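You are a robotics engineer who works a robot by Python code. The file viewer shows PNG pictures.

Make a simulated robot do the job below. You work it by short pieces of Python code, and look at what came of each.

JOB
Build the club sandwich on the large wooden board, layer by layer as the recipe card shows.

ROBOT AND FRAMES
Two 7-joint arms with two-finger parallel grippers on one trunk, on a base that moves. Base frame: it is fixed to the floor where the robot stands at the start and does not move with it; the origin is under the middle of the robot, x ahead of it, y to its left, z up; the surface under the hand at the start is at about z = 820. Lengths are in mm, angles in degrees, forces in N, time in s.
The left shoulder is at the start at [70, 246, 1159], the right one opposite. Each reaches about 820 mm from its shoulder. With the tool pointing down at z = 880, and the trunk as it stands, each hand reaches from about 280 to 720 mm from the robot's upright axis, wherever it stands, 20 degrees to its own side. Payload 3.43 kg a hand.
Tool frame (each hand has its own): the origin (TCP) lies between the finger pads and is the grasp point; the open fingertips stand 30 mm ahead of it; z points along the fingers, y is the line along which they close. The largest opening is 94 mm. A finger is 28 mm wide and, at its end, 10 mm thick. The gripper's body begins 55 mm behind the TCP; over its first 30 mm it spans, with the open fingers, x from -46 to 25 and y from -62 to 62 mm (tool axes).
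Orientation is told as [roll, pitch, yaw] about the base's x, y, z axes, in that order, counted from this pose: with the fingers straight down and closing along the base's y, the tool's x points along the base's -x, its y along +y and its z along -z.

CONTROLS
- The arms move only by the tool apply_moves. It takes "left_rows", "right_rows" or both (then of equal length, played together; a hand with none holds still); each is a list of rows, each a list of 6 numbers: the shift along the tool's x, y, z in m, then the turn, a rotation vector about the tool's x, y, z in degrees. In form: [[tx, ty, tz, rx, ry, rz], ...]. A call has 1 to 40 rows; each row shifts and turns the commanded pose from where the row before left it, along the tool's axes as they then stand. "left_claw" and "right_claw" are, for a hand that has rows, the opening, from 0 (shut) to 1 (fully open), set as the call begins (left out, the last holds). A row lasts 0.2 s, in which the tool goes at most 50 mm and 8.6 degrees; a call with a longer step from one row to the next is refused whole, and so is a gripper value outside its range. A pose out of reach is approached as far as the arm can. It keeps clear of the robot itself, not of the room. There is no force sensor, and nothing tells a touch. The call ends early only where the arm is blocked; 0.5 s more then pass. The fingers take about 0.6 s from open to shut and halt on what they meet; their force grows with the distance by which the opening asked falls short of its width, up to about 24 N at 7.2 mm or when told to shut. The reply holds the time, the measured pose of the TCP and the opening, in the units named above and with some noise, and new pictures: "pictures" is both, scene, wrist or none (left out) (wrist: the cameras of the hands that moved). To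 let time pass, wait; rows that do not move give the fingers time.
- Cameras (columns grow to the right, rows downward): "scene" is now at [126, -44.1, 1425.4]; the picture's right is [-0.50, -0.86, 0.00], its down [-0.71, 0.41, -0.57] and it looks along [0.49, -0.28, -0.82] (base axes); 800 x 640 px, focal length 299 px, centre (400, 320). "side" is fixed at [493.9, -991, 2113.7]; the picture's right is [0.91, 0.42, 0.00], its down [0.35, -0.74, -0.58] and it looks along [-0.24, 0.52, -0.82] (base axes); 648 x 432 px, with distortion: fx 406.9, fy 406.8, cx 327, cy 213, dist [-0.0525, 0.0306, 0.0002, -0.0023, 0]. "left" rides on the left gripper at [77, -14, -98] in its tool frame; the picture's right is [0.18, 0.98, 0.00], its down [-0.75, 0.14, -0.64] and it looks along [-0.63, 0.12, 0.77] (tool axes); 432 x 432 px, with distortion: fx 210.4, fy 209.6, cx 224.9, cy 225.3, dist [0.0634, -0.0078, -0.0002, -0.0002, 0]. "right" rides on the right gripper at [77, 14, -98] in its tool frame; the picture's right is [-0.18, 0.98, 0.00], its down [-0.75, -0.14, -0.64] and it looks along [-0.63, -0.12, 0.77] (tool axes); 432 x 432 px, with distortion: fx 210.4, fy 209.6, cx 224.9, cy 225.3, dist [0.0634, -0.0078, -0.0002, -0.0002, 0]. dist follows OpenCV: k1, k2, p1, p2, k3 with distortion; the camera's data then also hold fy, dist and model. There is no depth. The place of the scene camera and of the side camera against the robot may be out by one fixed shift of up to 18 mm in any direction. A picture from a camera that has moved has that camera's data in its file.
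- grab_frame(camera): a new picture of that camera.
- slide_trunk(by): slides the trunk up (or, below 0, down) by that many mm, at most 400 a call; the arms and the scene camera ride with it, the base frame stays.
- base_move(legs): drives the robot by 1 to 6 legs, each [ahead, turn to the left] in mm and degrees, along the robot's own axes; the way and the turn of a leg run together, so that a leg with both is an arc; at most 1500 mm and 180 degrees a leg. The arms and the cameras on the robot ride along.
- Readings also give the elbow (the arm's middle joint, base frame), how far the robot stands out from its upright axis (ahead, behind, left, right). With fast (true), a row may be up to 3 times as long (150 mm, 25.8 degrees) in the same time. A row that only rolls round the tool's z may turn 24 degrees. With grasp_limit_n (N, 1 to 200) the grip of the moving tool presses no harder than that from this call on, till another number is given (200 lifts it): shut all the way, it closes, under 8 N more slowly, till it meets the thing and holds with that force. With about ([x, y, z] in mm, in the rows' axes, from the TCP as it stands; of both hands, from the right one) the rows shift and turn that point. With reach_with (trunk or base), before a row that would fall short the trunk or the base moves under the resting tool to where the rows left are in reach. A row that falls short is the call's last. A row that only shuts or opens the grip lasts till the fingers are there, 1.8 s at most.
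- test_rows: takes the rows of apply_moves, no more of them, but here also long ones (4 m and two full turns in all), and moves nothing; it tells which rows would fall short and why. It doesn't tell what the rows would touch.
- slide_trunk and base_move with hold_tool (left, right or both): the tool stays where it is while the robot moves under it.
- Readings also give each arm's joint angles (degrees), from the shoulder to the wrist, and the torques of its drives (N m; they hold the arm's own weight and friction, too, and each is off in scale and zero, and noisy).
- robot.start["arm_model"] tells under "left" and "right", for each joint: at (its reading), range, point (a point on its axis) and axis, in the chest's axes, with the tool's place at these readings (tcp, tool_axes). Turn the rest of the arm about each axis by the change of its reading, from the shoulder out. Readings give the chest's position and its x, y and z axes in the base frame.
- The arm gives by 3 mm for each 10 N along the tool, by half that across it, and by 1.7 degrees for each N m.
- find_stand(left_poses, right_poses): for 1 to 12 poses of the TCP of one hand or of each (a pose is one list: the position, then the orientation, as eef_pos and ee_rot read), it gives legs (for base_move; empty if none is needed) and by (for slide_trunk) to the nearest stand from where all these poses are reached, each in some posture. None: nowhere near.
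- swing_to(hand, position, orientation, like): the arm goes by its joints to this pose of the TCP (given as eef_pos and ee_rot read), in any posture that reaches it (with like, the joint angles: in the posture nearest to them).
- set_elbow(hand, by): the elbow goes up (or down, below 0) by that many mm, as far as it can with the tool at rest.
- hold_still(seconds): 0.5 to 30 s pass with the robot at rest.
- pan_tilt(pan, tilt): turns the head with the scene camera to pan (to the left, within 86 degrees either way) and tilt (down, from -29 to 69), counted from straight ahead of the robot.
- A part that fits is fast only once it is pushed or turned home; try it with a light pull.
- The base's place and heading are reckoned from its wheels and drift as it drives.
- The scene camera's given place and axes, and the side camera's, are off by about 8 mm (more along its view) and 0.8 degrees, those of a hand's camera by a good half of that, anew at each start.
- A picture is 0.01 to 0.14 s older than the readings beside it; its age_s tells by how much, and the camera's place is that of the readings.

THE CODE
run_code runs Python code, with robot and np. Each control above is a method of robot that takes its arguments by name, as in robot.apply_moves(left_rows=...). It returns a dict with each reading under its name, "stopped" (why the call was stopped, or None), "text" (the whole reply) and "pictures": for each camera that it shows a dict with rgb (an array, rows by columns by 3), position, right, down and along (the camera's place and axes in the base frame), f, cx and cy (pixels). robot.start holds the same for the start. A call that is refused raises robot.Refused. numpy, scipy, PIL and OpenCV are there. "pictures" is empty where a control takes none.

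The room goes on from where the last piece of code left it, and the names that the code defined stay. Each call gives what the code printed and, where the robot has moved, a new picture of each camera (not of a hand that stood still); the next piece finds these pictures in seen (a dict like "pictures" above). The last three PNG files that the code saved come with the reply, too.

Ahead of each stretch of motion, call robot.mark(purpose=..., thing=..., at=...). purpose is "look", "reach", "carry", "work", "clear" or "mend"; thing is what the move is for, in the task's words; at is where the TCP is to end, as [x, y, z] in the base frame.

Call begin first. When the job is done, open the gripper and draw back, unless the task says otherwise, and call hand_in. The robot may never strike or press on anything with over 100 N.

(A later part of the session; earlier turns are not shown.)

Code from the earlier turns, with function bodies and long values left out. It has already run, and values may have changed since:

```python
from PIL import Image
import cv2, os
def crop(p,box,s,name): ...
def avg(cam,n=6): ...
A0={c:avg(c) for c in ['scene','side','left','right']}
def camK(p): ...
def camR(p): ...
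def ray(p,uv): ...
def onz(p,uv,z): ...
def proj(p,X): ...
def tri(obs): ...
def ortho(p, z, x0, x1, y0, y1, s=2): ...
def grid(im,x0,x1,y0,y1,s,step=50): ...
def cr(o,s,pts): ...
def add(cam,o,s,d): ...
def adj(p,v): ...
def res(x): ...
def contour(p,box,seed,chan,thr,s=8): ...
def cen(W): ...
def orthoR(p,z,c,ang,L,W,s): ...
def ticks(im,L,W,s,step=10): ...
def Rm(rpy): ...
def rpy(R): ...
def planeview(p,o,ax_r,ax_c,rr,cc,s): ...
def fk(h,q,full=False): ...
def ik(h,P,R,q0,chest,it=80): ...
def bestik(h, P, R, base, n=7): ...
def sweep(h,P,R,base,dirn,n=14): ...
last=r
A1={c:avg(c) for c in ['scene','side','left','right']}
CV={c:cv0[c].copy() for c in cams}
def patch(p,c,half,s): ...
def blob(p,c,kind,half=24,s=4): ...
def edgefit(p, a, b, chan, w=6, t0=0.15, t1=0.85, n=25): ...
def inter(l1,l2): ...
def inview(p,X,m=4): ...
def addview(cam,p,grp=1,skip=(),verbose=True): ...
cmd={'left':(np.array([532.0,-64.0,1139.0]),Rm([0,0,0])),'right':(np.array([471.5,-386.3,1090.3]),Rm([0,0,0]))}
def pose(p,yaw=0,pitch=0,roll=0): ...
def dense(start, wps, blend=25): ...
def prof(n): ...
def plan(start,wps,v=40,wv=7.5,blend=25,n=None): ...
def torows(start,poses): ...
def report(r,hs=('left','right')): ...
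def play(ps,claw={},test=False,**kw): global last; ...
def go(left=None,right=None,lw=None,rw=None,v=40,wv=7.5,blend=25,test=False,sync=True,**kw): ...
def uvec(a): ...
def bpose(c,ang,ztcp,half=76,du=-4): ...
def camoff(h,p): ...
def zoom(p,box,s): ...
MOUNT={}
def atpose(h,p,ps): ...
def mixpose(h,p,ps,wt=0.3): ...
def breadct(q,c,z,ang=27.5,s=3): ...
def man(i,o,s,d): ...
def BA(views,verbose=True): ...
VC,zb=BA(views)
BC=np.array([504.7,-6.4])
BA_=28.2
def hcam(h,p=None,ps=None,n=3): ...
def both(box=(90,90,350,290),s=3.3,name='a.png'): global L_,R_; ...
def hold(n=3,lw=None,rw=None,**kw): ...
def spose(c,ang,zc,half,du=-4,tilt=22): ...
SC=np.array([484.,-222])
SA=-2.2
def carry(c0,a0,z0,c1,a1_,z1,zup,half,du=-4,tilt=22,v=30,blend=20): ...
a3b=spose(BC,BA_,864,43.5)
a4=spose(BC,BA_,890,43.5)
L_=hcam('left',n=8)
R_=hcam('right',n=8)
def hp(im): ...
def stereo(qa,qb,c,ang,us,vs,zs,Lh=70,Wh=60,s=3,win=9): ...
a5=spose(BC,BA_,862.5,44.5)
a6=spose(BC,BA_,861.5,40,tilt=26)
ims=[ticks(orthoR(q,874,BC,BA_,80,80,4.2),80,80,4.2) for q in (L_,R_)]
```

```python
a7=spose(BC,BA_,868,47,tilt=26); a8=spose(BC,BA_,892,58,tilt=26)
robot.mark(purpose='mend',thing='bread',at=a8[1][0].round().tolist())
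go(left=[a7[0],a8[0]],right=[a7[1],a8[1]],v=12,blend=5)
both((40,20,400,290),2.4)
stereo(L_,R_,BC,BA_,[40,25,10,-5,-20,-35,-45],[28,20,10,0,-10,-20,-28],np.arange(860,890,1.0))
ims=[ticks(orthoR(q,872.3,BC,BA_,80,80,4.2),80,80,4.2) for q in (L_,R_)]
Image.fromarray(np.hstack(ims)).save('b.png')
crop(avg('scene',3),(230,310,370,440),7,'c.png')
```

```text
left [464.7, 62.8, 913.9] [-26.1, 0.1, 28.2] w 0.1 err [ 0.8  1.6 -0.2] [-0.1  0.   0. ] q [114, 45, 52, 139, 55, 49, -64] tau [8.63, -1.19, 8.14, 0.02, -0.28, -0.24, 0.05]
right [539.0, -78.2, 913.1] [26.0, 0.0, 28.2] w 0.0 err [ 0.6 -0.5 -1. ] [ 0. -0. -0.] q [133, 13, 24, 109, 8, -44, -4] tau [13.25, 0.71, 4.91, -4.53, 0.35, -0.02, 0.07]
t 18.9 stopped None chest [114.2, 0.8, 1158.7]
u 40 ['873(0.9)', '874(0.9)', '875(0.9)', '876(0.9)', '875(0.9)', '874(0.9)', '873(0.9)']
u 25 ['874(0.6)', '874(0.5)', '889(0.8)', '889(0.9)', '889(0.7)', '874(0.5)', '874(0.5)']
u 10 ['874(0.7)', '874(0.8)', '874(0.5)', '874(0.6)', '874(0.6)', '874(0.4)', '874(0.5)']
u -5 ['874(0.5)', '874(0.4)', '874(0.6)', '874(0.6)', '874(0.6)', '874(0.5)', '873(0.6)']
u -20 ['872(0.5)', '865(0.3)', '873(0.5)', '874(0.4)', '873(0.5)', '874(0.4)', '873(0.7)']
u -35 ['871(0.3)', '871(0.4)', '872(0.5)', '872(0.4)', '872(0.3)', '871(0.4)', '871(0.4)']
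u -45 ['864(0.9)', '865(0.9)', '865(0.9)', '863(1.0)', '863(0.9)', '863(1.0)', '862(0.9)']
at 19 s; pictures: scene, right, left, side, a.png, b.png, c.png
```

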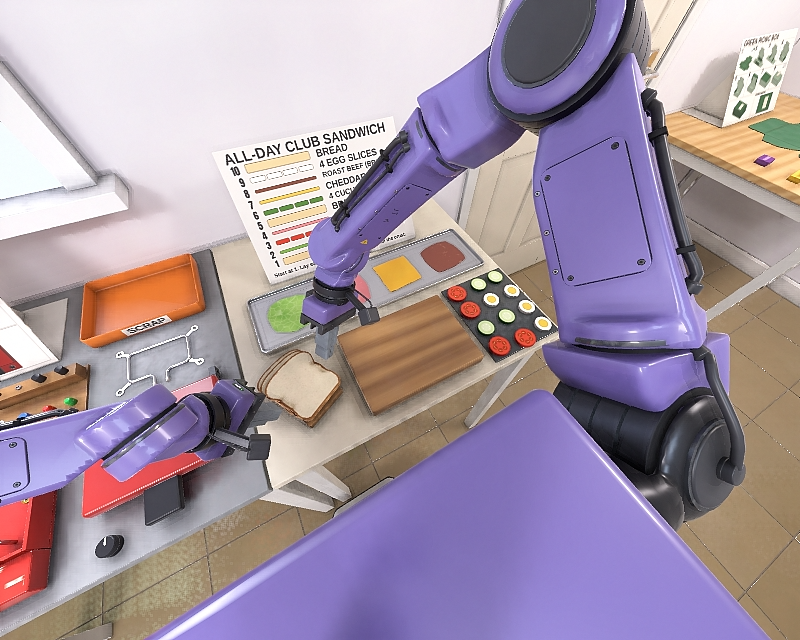

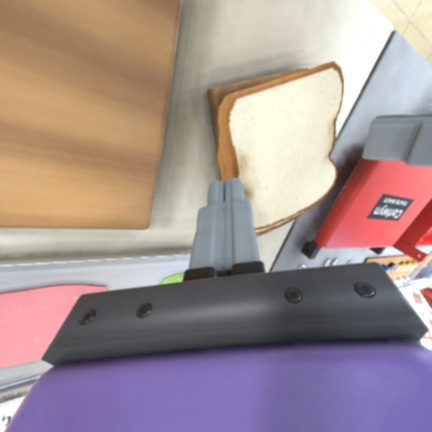

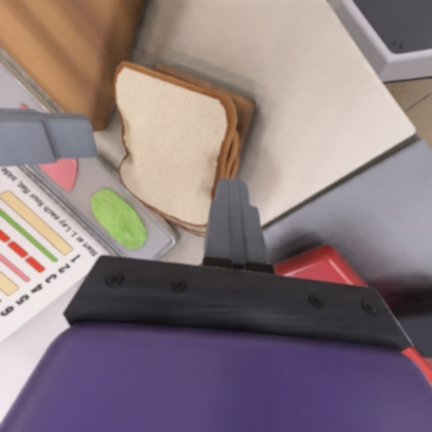

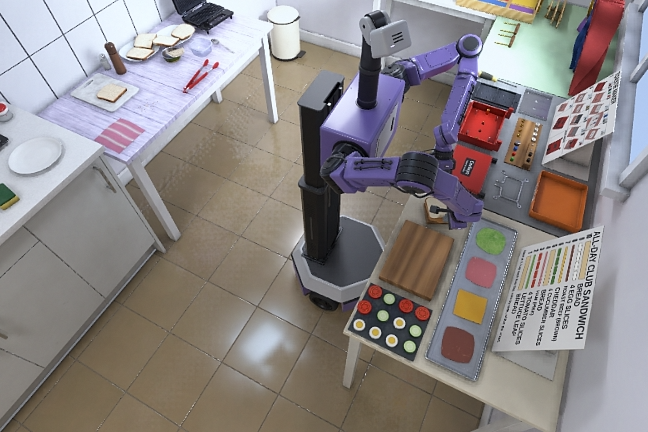

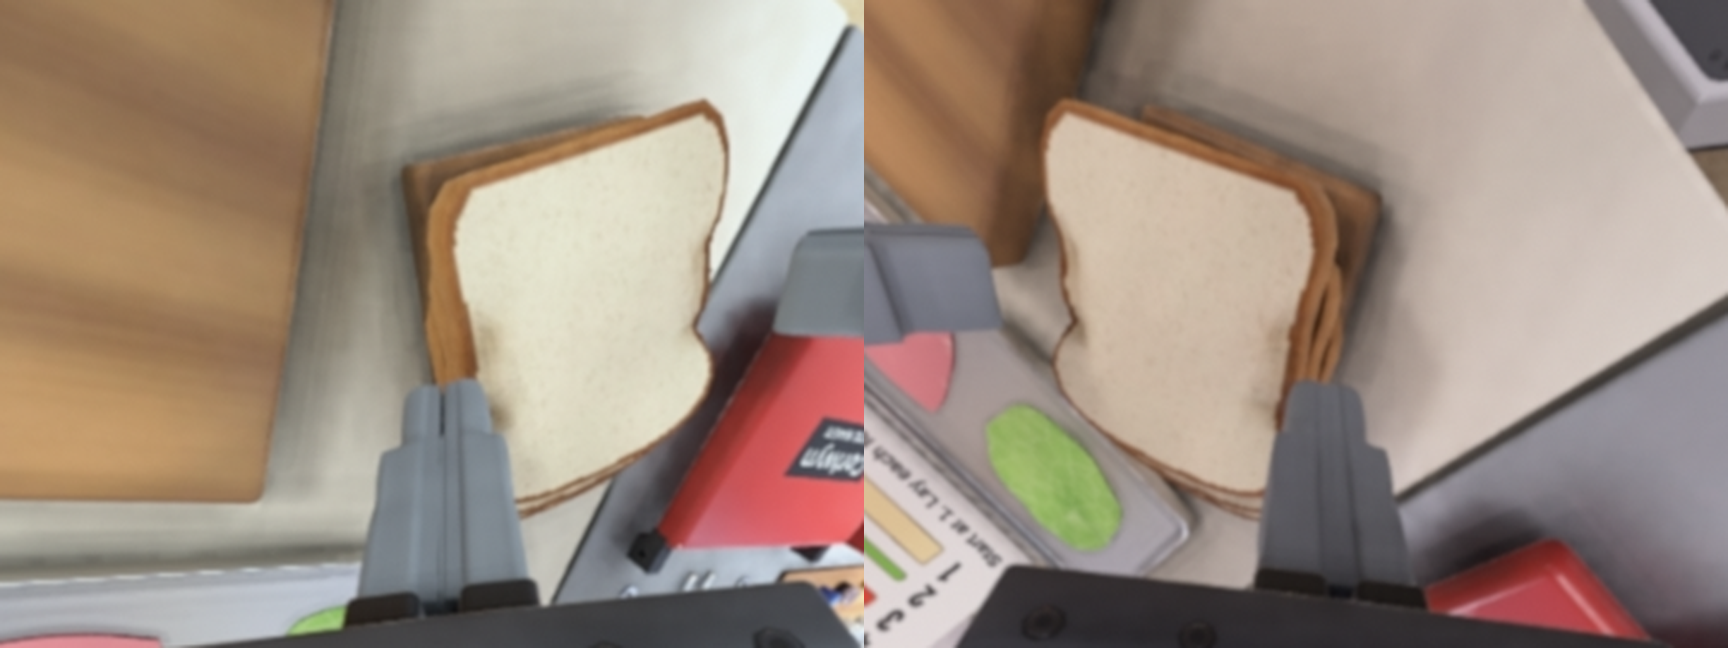

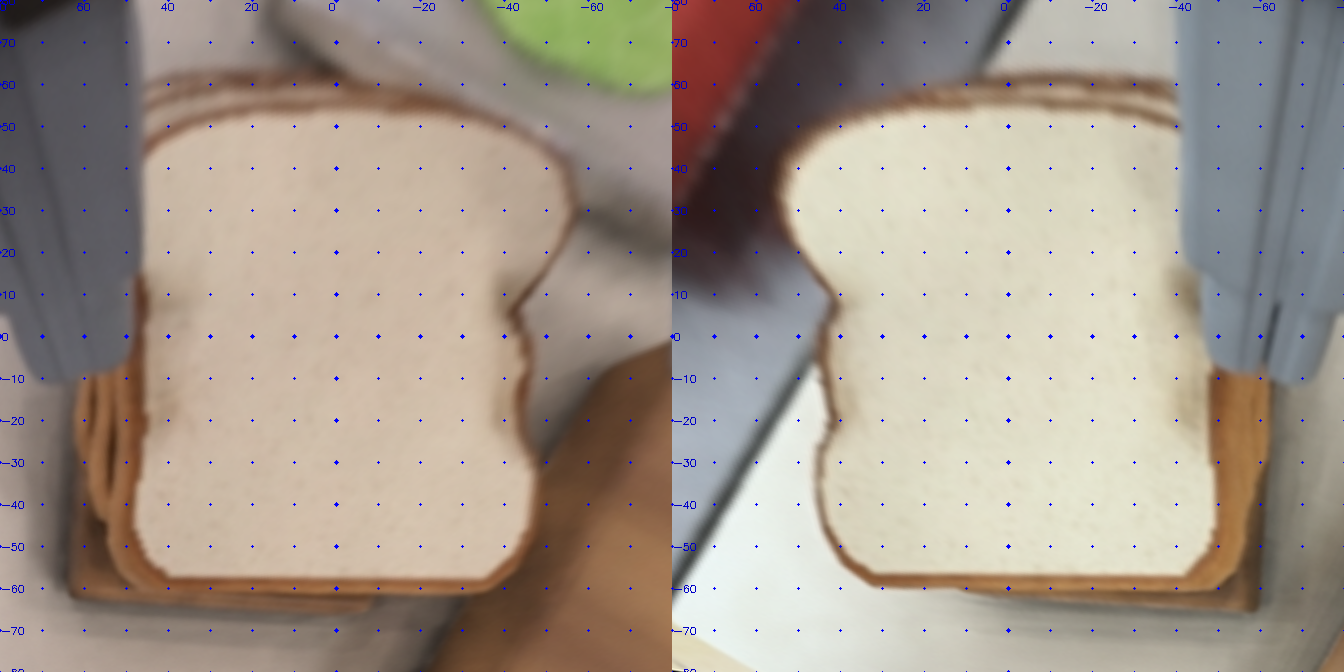

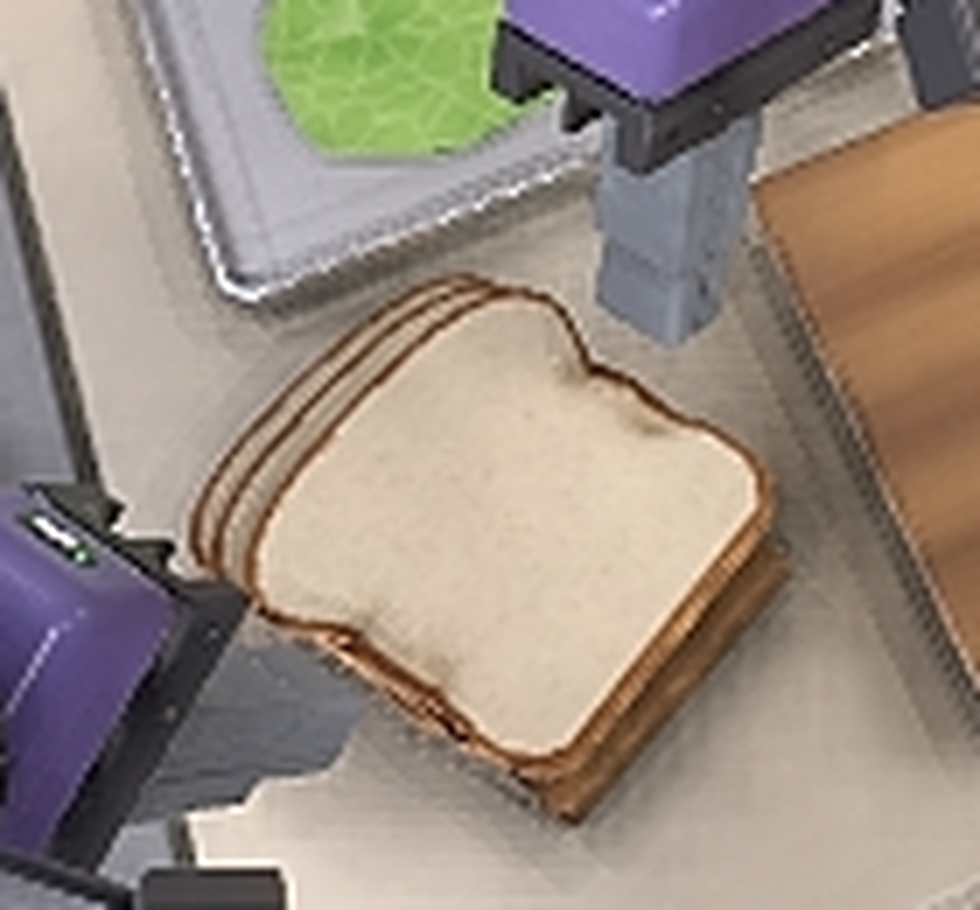

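```python
crop(A1['scene'],(60,350,290,570),5,'a.png')
crop(A0['side'],(430,130,510,210),12,'b.png')
crop(A1['left'],(290,50,432,230),6,'c.png')
```

```text
at 19 s; pictures: a.png, b.png, c.png
```

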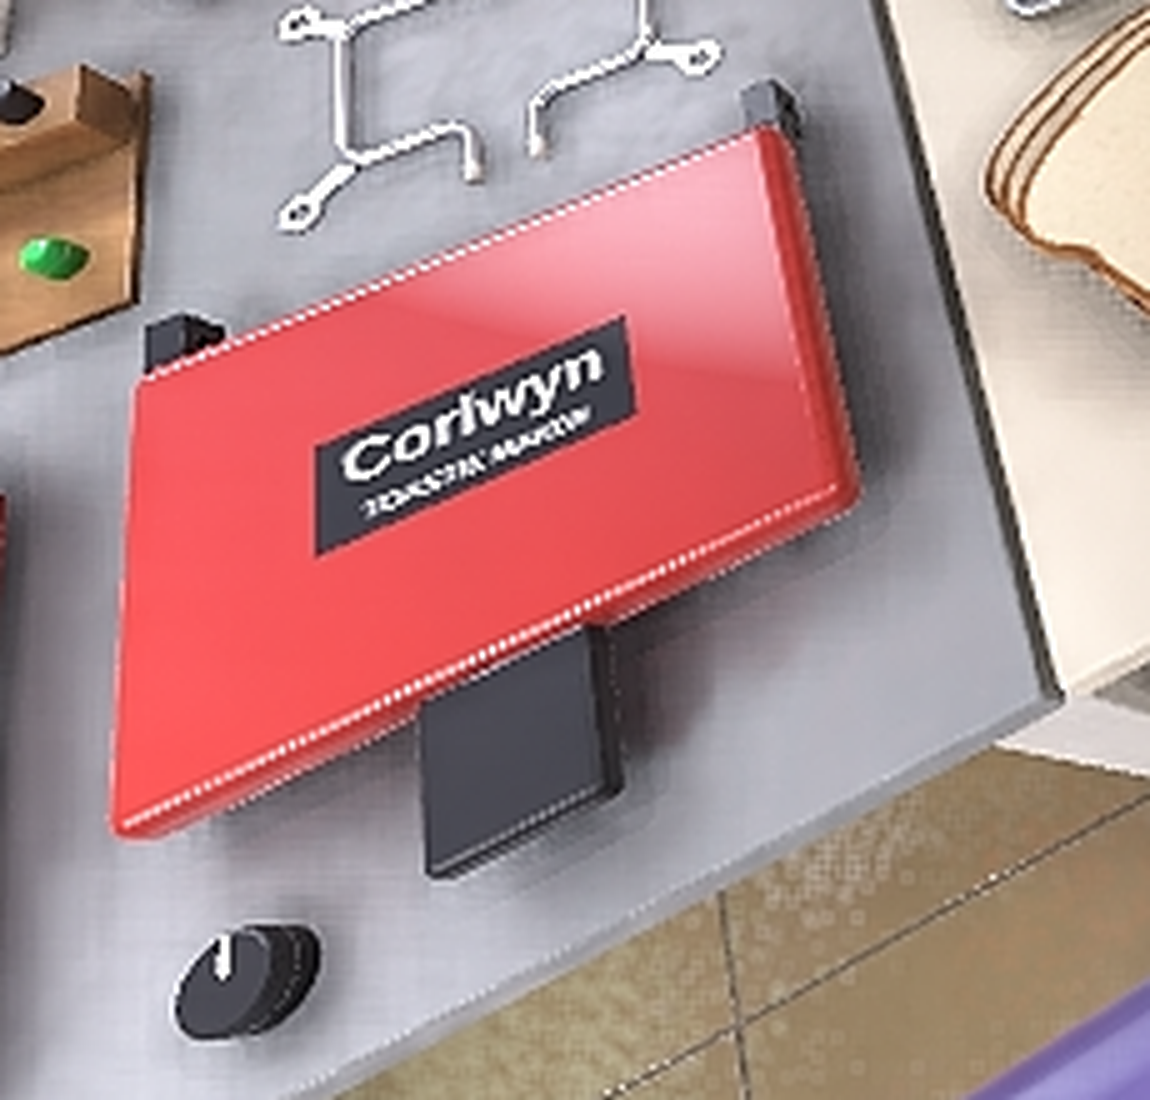

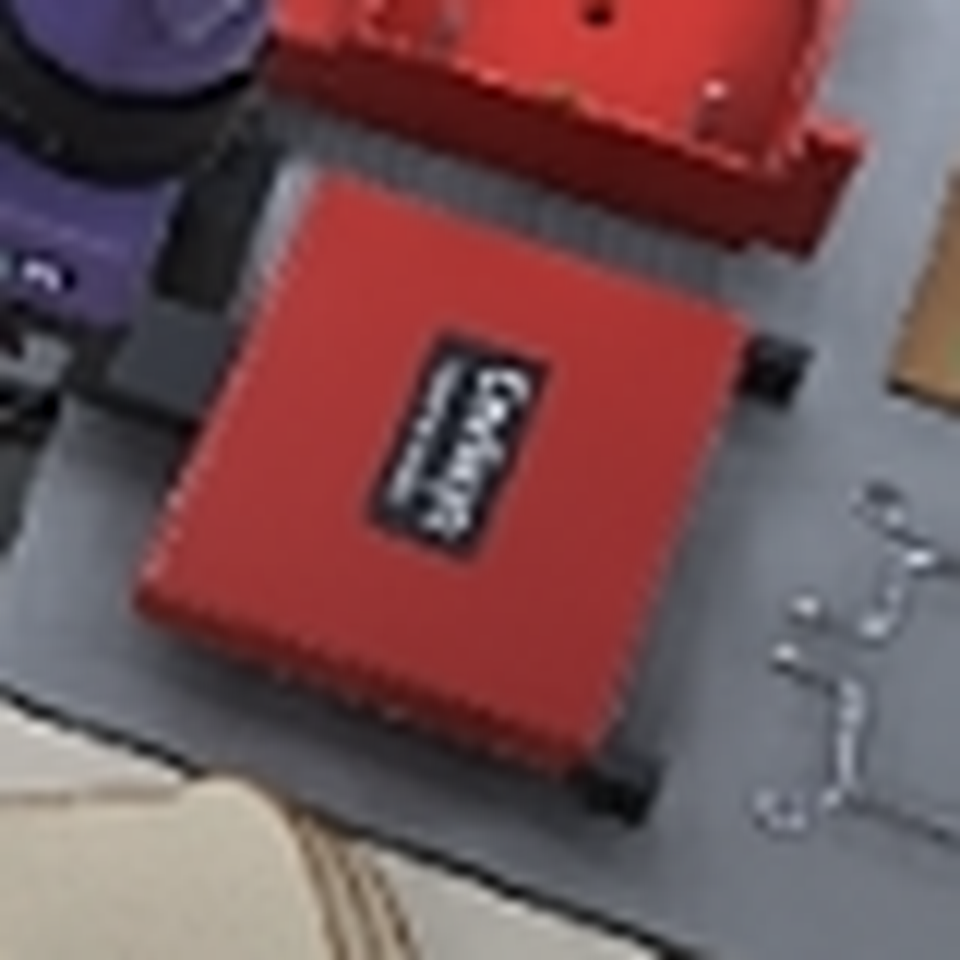

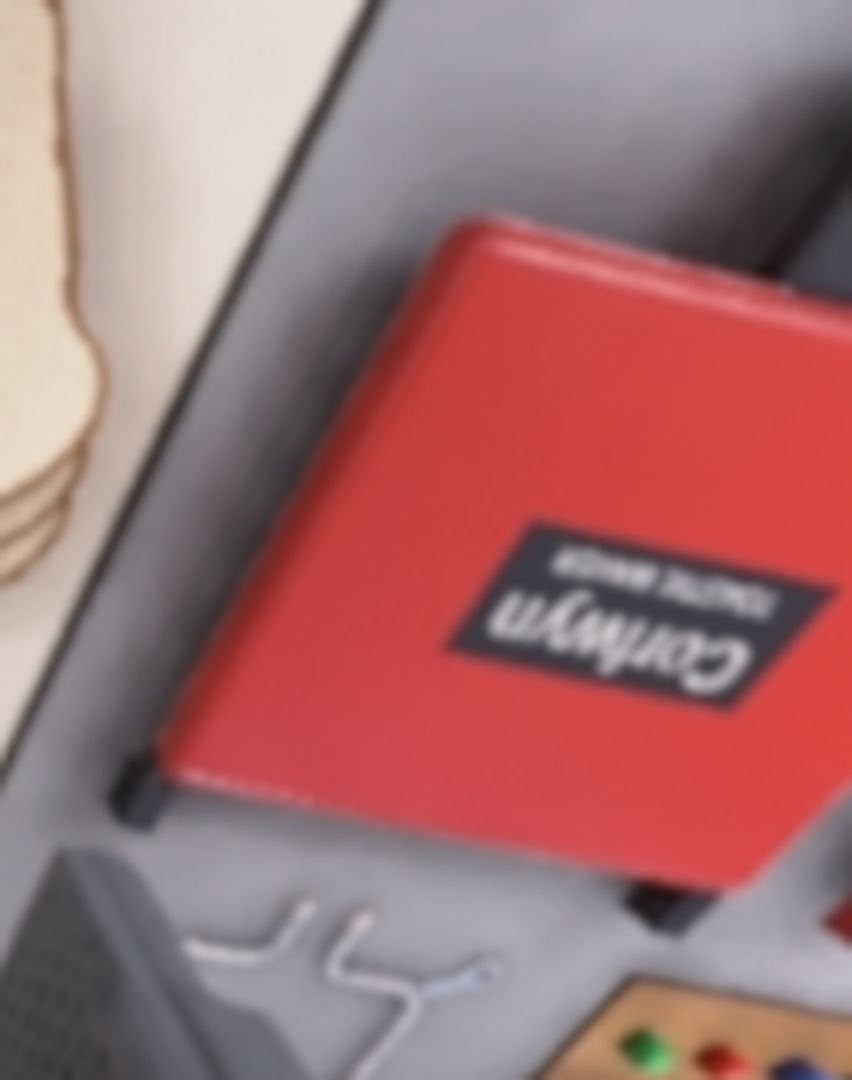

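```python
sc1,lf1,sd=VC[4],VC[5],VC[1]
def T3(a,b,c=None):
    o=[(sc1,cr((60,350),5,[a])[0])]
    if b: o.append((sd,cr((430,130),12,[b])[0]))
    if c: o.append((lf1,cr((290,50),6,[c])[0]))
    return tri(o).round()
print('label',T3((637,413),(366,520),(531,520)),T3((625,315),(478,562),(443,651)),T3((316,555),(443,330),(838,591)))
print('near right top',T3((838,488),(145,580),(490,243)),'far right',T3((765,130),(592,750),(180,772)))
print('handle',onz(sc1,cr((60,350),5,[(605,780)])[0],850).round(),onz(sc1,cr((60,350),5,[(430,865)])[0],850).round(),'knob',onz(sc1,cr((60,350),5,[(225,985)])[0],845).round())
Image.fromarray(np.hstack([ticks(orthoR(q,833.5,BC,BA_,110,80,3),110,80,3) for q in (L_,R_,sd)])).save('a.png')
def jaw(c,ang,vt,zt,w,th,du=-1,s=1):
    # left hand (s=1): the lower pad's tip edge at v=vt, z=zt; fingers point th degrees below level
    u,v=uvec(ang); R=Rm([-s*(90-th),0,ang])
    return (np.array([c[0],c[1],zt])+du*u+s*vt*v-R@np.array([0,s*w/2,30.]),R)
j0=jaw(BC,BA_,52,841,48,30); j1=jaw(BC,BA_,51,868,10,30); j2=jaw(SC,SA,20,920,10,25); j3=jaw(SC,SA,20,856,10,30)
for j in (j0,j1,j2,j3):
    q,e=ik('left',*j,last['left_joint angles'],np.array([114,0.8,1159.3])); Ps=fk('left',q,True)[2]+[114,0.8,1159.3]
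    print(j[0].round(),q.round(),round(e,1),'elbow',Ps[3].round(),'wrist',Ps[5].round(),'bodylow',(j[0]+j[1]@[0,62,-55]).round())
go(left=[j0,j1,j2,j3],test=True)
```

```text
label [524. 198. 856.] [563. 197. 855.] [528. 297. 855.]
near right top [465. 144. 854.] far right [617. 142. 849.]
handle [414. 227. 850.] [417. 275. 850.] knob [417. 332. 845.]
[473.  51. 877.] [ 73.  64.  65. 137.  -9.  23. -30.] 0.0 elbow [ 324.  496. 1104.] wrist [395. 196. 972.] bodylow [435. 121. 851.]
[469.  59. 887.] [ 76.  67.  63. 139.  -7.  22. -32.] 0.0 elbow [ 315.  503. 1114.] wrist [391. 204. 982.] bodylow [431. 128. 861.]
[ 485. -177.  937.] [ 94.  15.  63. 107.  58.  -1. -62.] 0.0 elbow [ 471.  296. 1165.] wrist [ 491.   -5. 1017.] bodylow [ 488. -101.  904.]
[ 485. -179.  875.] [ 89.  11.  59. 101.  53.   0. -60.] 0.0 elbow [ 473.  275. 1140.] wrist [491. -14. 970.] bodylow [ 488. -100.  849.]
14 rows: every row is in reach
at 19 s; pictures: scene, side, a.png
```

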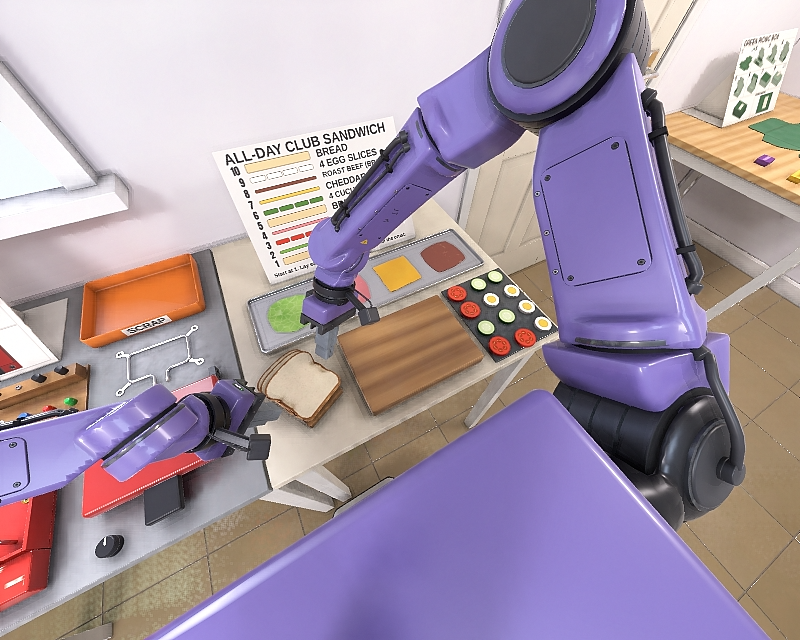

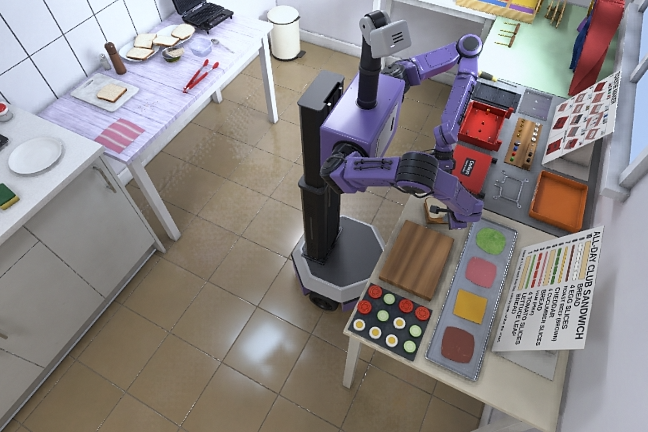

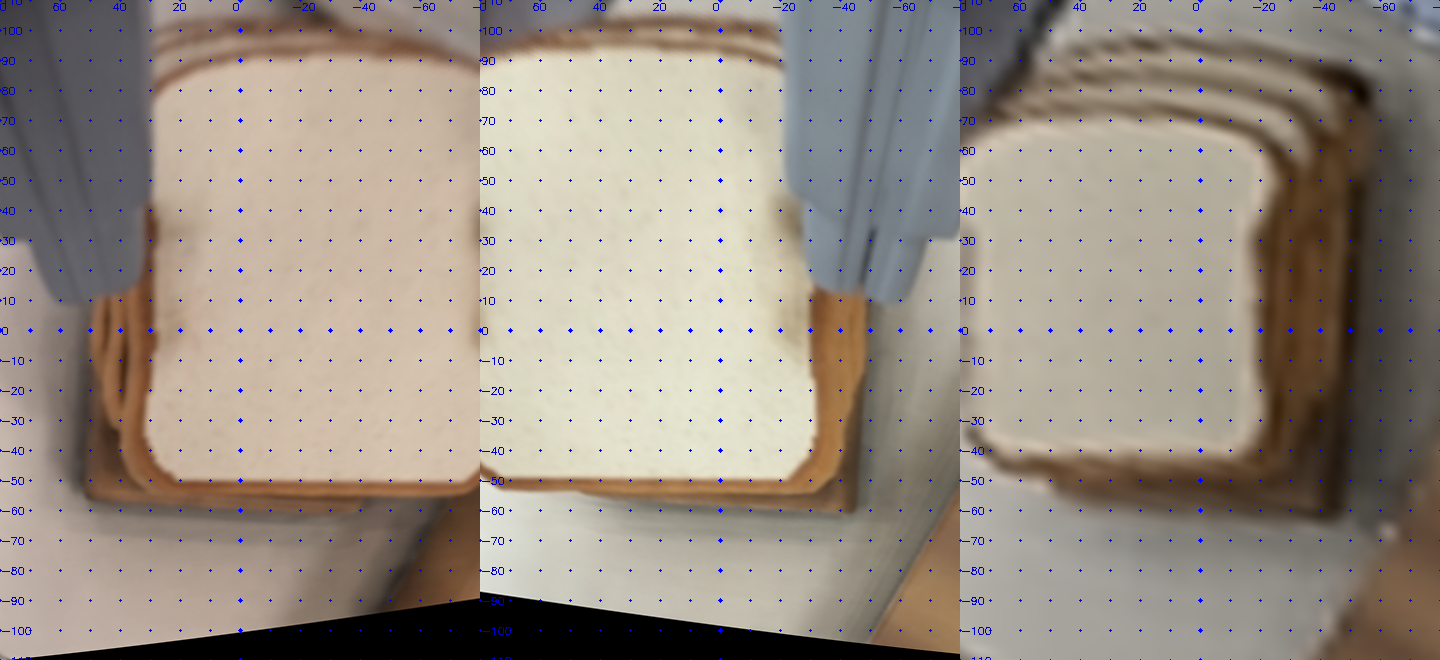

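```python
qm=adj(MOUNT['left'],CV['left'])
for uv in [(100,256),(382,283),(66,315),(411,345),(0,420),(432,410)]:
    d=ray(qm,uv)[0]; print((qm['position']+d*(25-qm['position'][0])/d[0]).round(1),end=' ')
print()
def pusher(c,ang,vf,zt,du=-4):
    u,v=uvec(ang); return pose(np.array([c[0],c[1],zt+30])+du*u+(vf-10.5)*v,ang)
j00=jaw(BC,BA_,58,868,44,42); j0=jaw(BC,BA_,53,843,44,32)
p00=pusher(BC,BA_,-58,885); p0=pusher(BC,BA_,-55,863.5)
robot.mark(purpose='reach',thing='bread',at=j0[0].round().tolist())
go(left=[j00,j0],right=[p00,p0],lw=44,rw=0,v=20,wv=6,blend=8,grasp_limit_n=200)
both((40,20,400,290),2.4)
crop(avg('scene',3),(200,310,370,450),6,'c.png')
```

```text
[ 25.  -45.7 -56.7] [ 25.   49.7 -53.7] [ 25.  -45.1 -74.7] [ 25.   45.  -74.4] [ 25.  -45.1 -92. ] [ 25.   39.3 -88. ] 
left [473.8, 52.0, 878.7] [-58.0, -0.2, 28.0] w 44.2 err [1.5 0.  1.1] [ 0.1 -0.2 -0.2] q [77, 64, 63, 137, -4, 24, -35] tau [6.16, 1.15, 8.04, 5.11, -0.32, -0.38, 0.09]
right [531.9, -65.7, 894.7] [0.0, 0.1, 28.2] w 0.0 err [-0.2  0.3  1.2] [-0.   0.1 -0. ] q [142, -14, 23, 112, 0, -33, 14] tau [12.51, 5.03, 1.61, -4.3, 0.12, 0.05, 0.06]
t 21.0 stopped None chest [112.9, 0.7, 1160.7]
at 21 s; pictures: scene, right, left, side, a.png, c.png
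```

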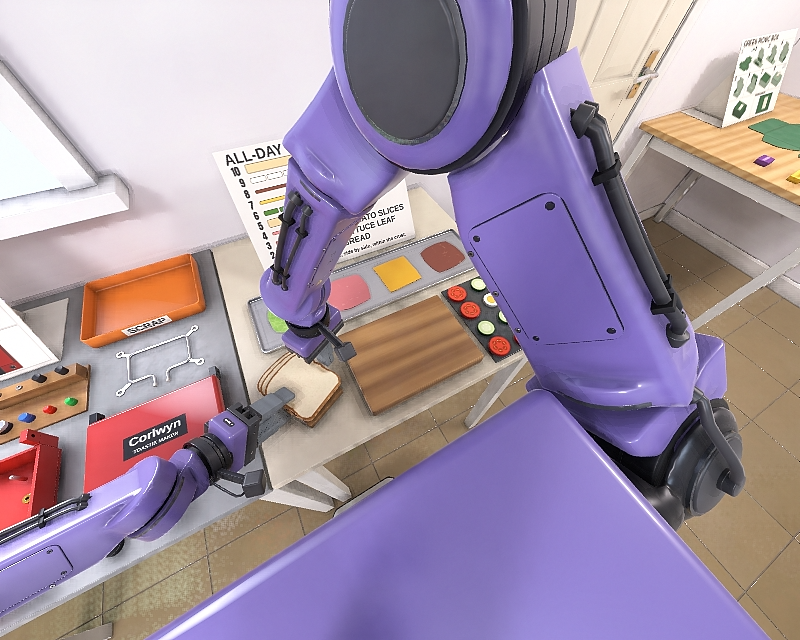

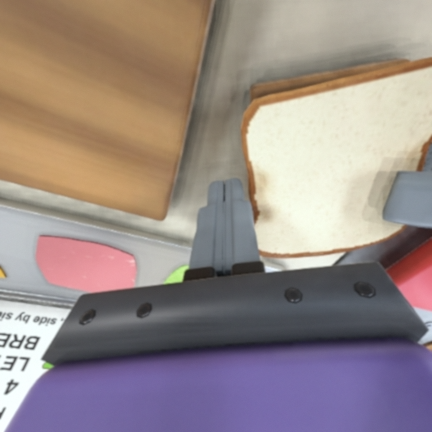

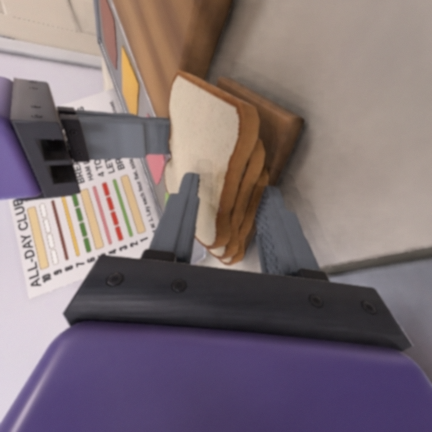

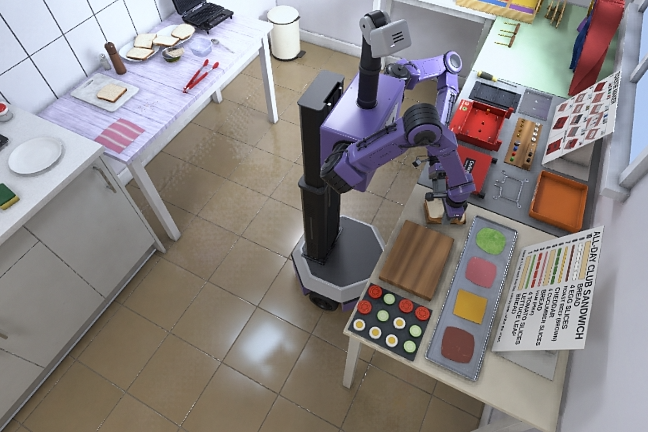

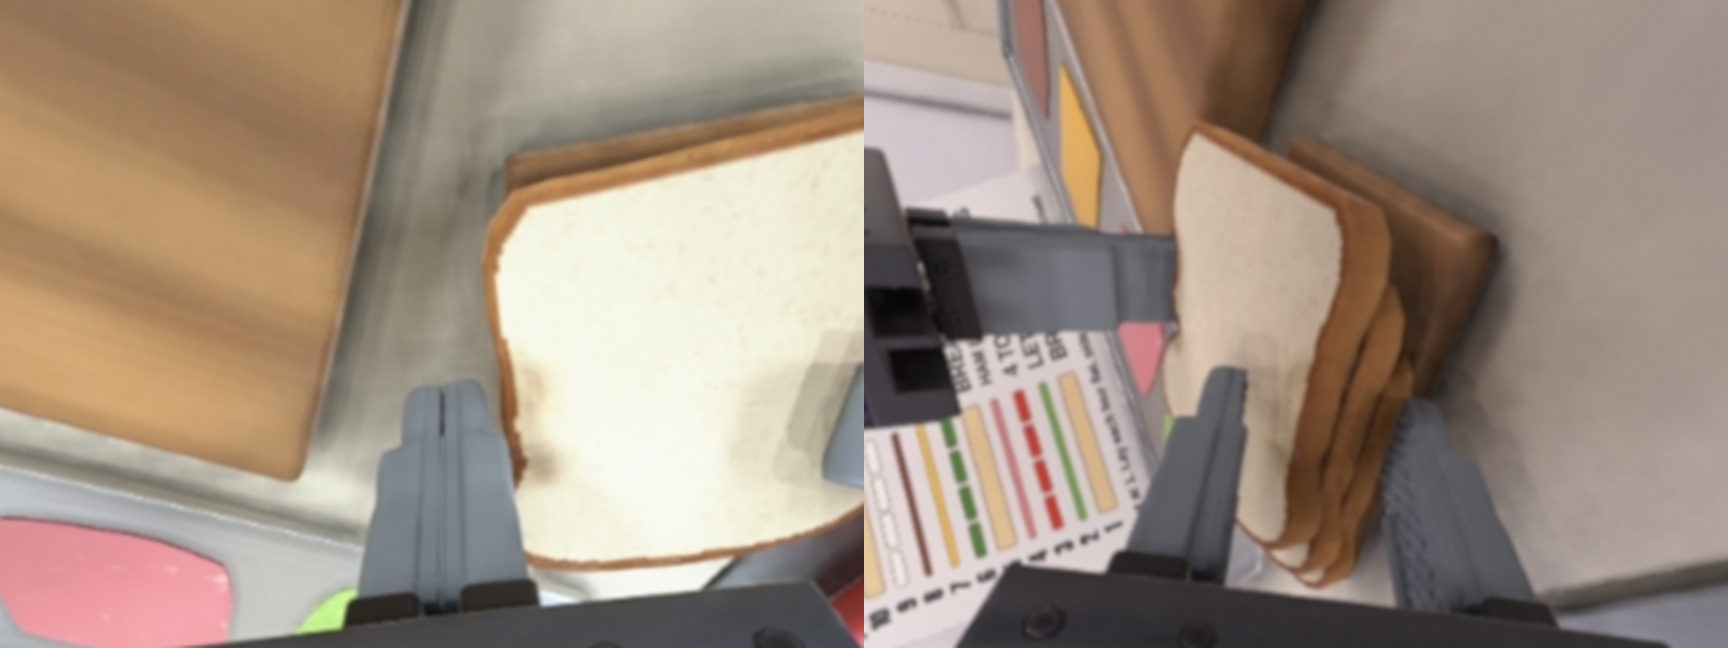

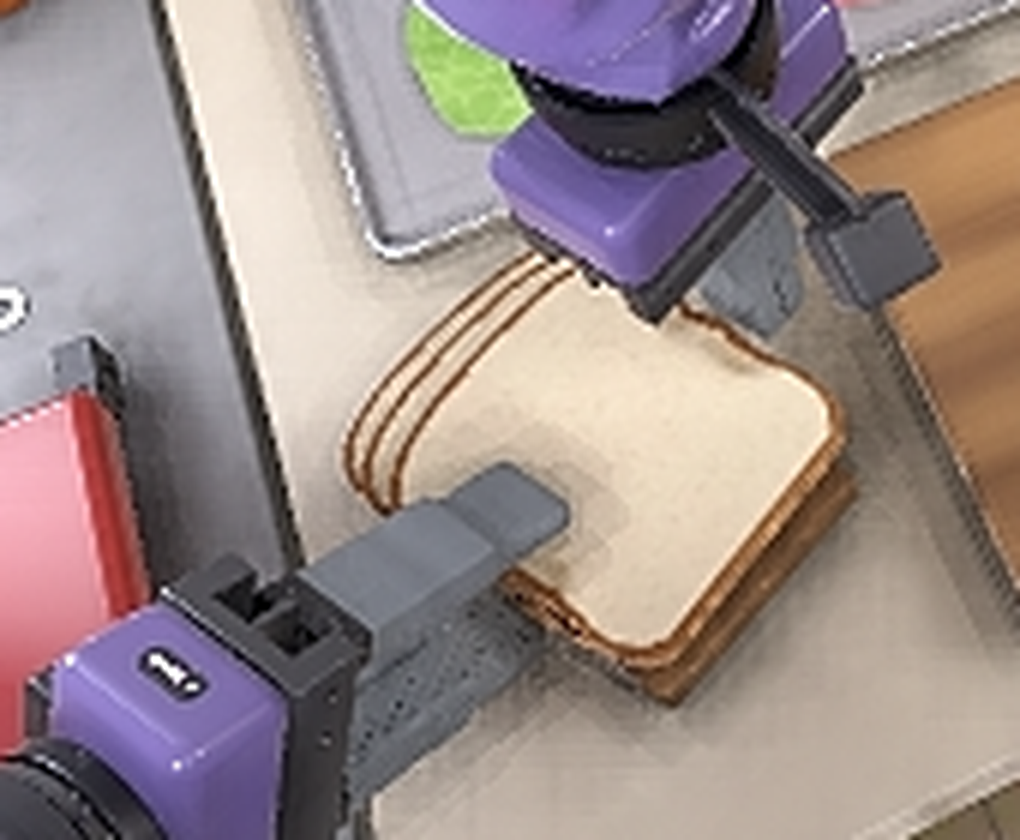

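```python
u,v=uvec(BA_)
im=planeview(L_,np.r_[BC,0]+47*v,np.array([0,0,-1.]),u,(-890,-815),(-80,90),7)
Image.fromarray(im).save('b.png')
p1=pusher(BC,BA_,-17,863.0)
robot.mark(purpose='work',thing='bread',at=p1[0].round().tolist())
go(right=[p1],v=10)
both((40,20,400,290),2.4)
crop(avg('scene',3),(200,310,370,450),6,'c.png')
```

```text
right [514.5, -32.1, 893.7] [-0.1, 0.1, 28.0] w 0.0 err [0.3 0.4 0.7] [-0.1  0.  -0.2] q [142, -15, 29, 112, -6, -34, 25] tau [10.92, 5.42, 2.23, -4.77, 0.08, 0.16, 0.13]
t 22.7 stopped None chest [113.0, 0.5, 1160.4]
at 23 s; pictures: scene, right, side, b.png, a.png, c.png
```

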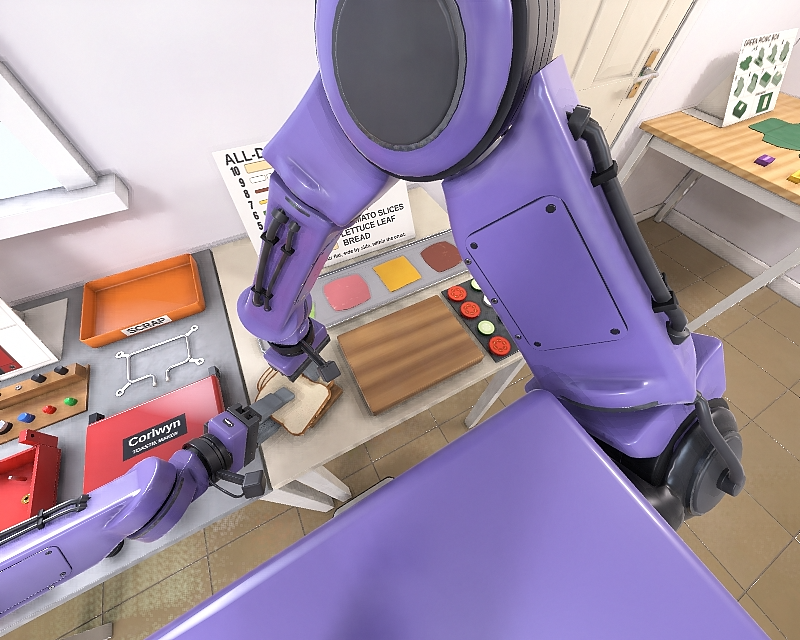

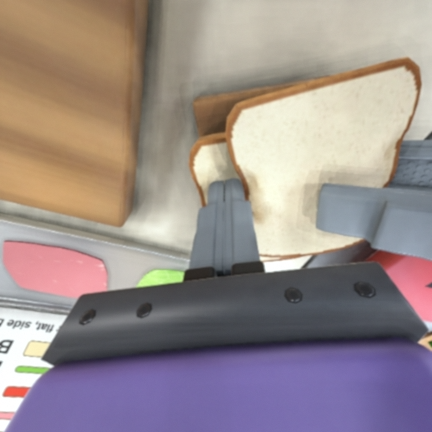

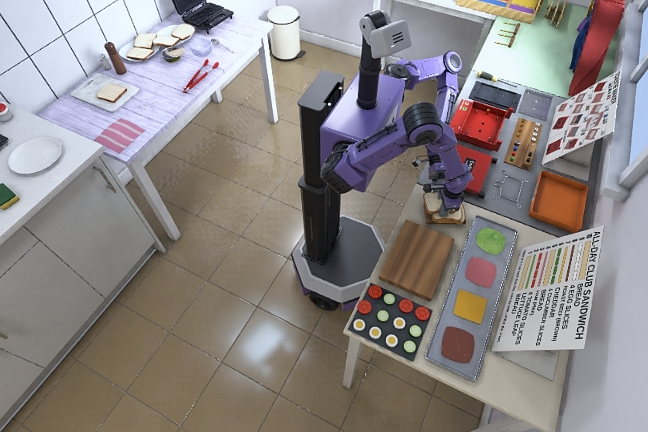

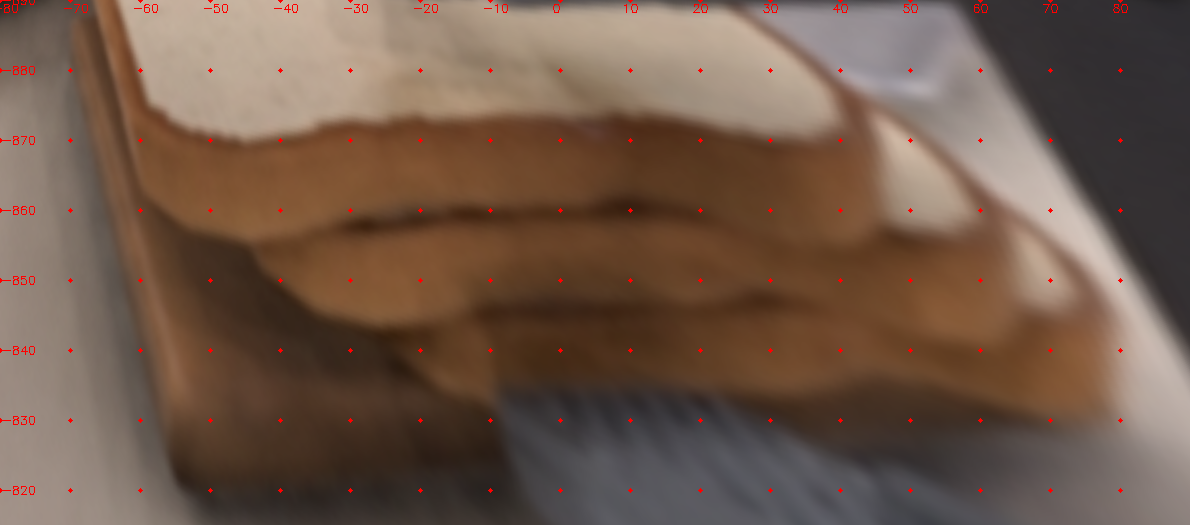

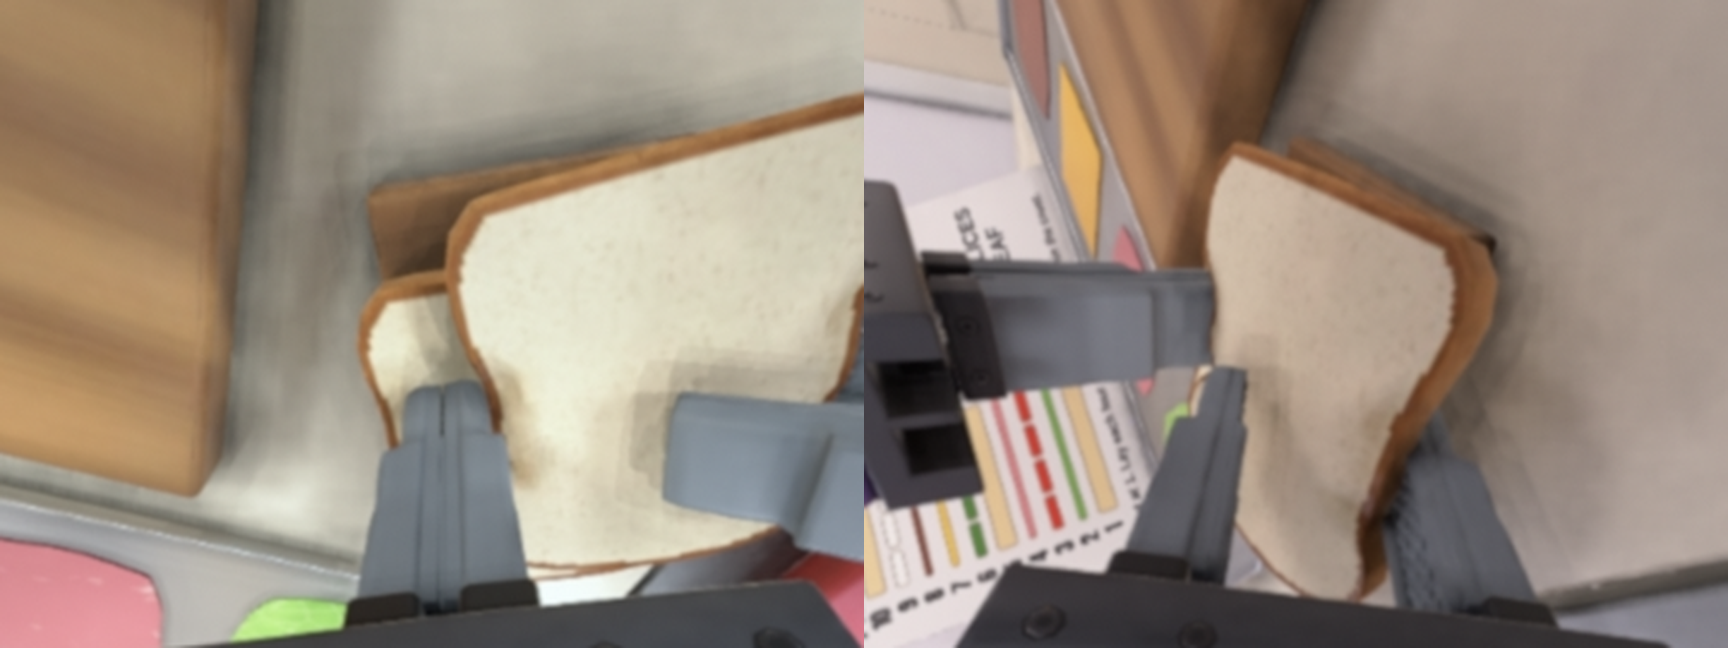

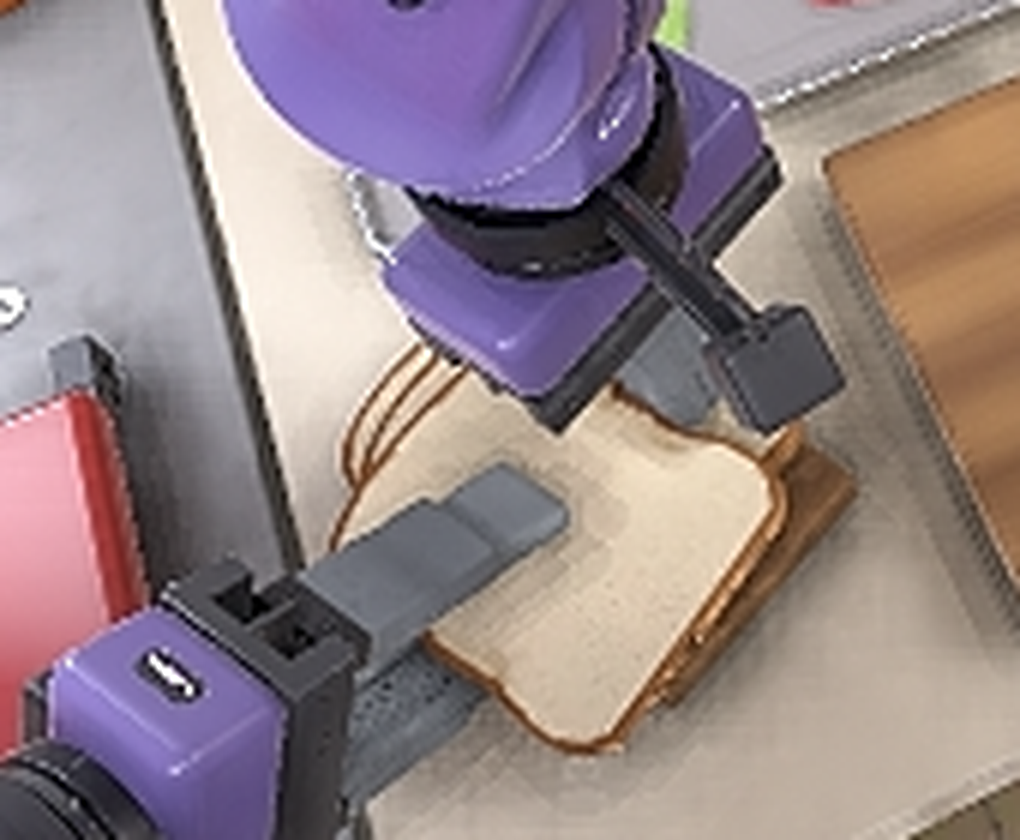

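```python
j1=jaw(BC,BA_,52,866,10,27)
robot.mark(purpose='reach',thing='bread',at=j1[0].round().tolist())
pr1=pusher(BC,BA_,-26,885); pr2=pose([600,-60,950],12); pr3=pose([700,-43,935],0)
pR=plan(cmd['right'],[pr1,pr2,pr3],v=40,blend=30)
print(len(pR))
t=play({'left':plan(cmd['left'],[j1],n=3),'right':pR},test=True)
if 'every row' in t:
    play({'left':plan(cmd['left'],[j1],n=3),'right':pR},{'right':70})
    r=play({'left':[cmd['left']]},{'left':10},grasp_limit_n=5)
    L_=hcam('left'); crop(L_,(100,40,340,290),4,'a.png')
    crop(avg('scene',3),(200,310,370,450),6,'c.png')
```

```text
7
7 rows: every row is in reach
left [468.7, 61.1, 883.5] [-63.0, 0.0, 27.9] w 44.2 err [ 1.   0.6 -0.6] [-0.  -0.  -0.3] q [68, 69, 69, 138, -13, 19, -28] tau [6.32, 1.93, 6.9, 5.85, -0.14, -0.36, 0.01]
right [699.8, -43.5, 935.4] [-0.1, 0.1, -0.2] w 70.0 err [-0.2 -0.5  0.4] [-0.1  0.1 -0.2] q [123, -13, 18, 66, 8, -66, 45] tau [17.39, 3.64, 2.46, -6.79, 0.07, 0.09, 0.08]
t 24.5 stopped None chest [114.5, 0.1, 1157.7]
left [468.4, 61.4, 883.6] [-63.0, 0.1, 27.9] w 8.5 err [ 0.7  0.9 -0.5] [-0.   0.1 -0.3] q [68, 69, 69, 138, -13, 19, -28] tau [5.76, 2.02, 7.41, 5.51, -0.27, -0.4, 0.03]
t 27.2 stopped None chest [114.2, 0.4, 1157.8]
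at 27 s; pictures: scene, right, left, side, a.png, c.png
```

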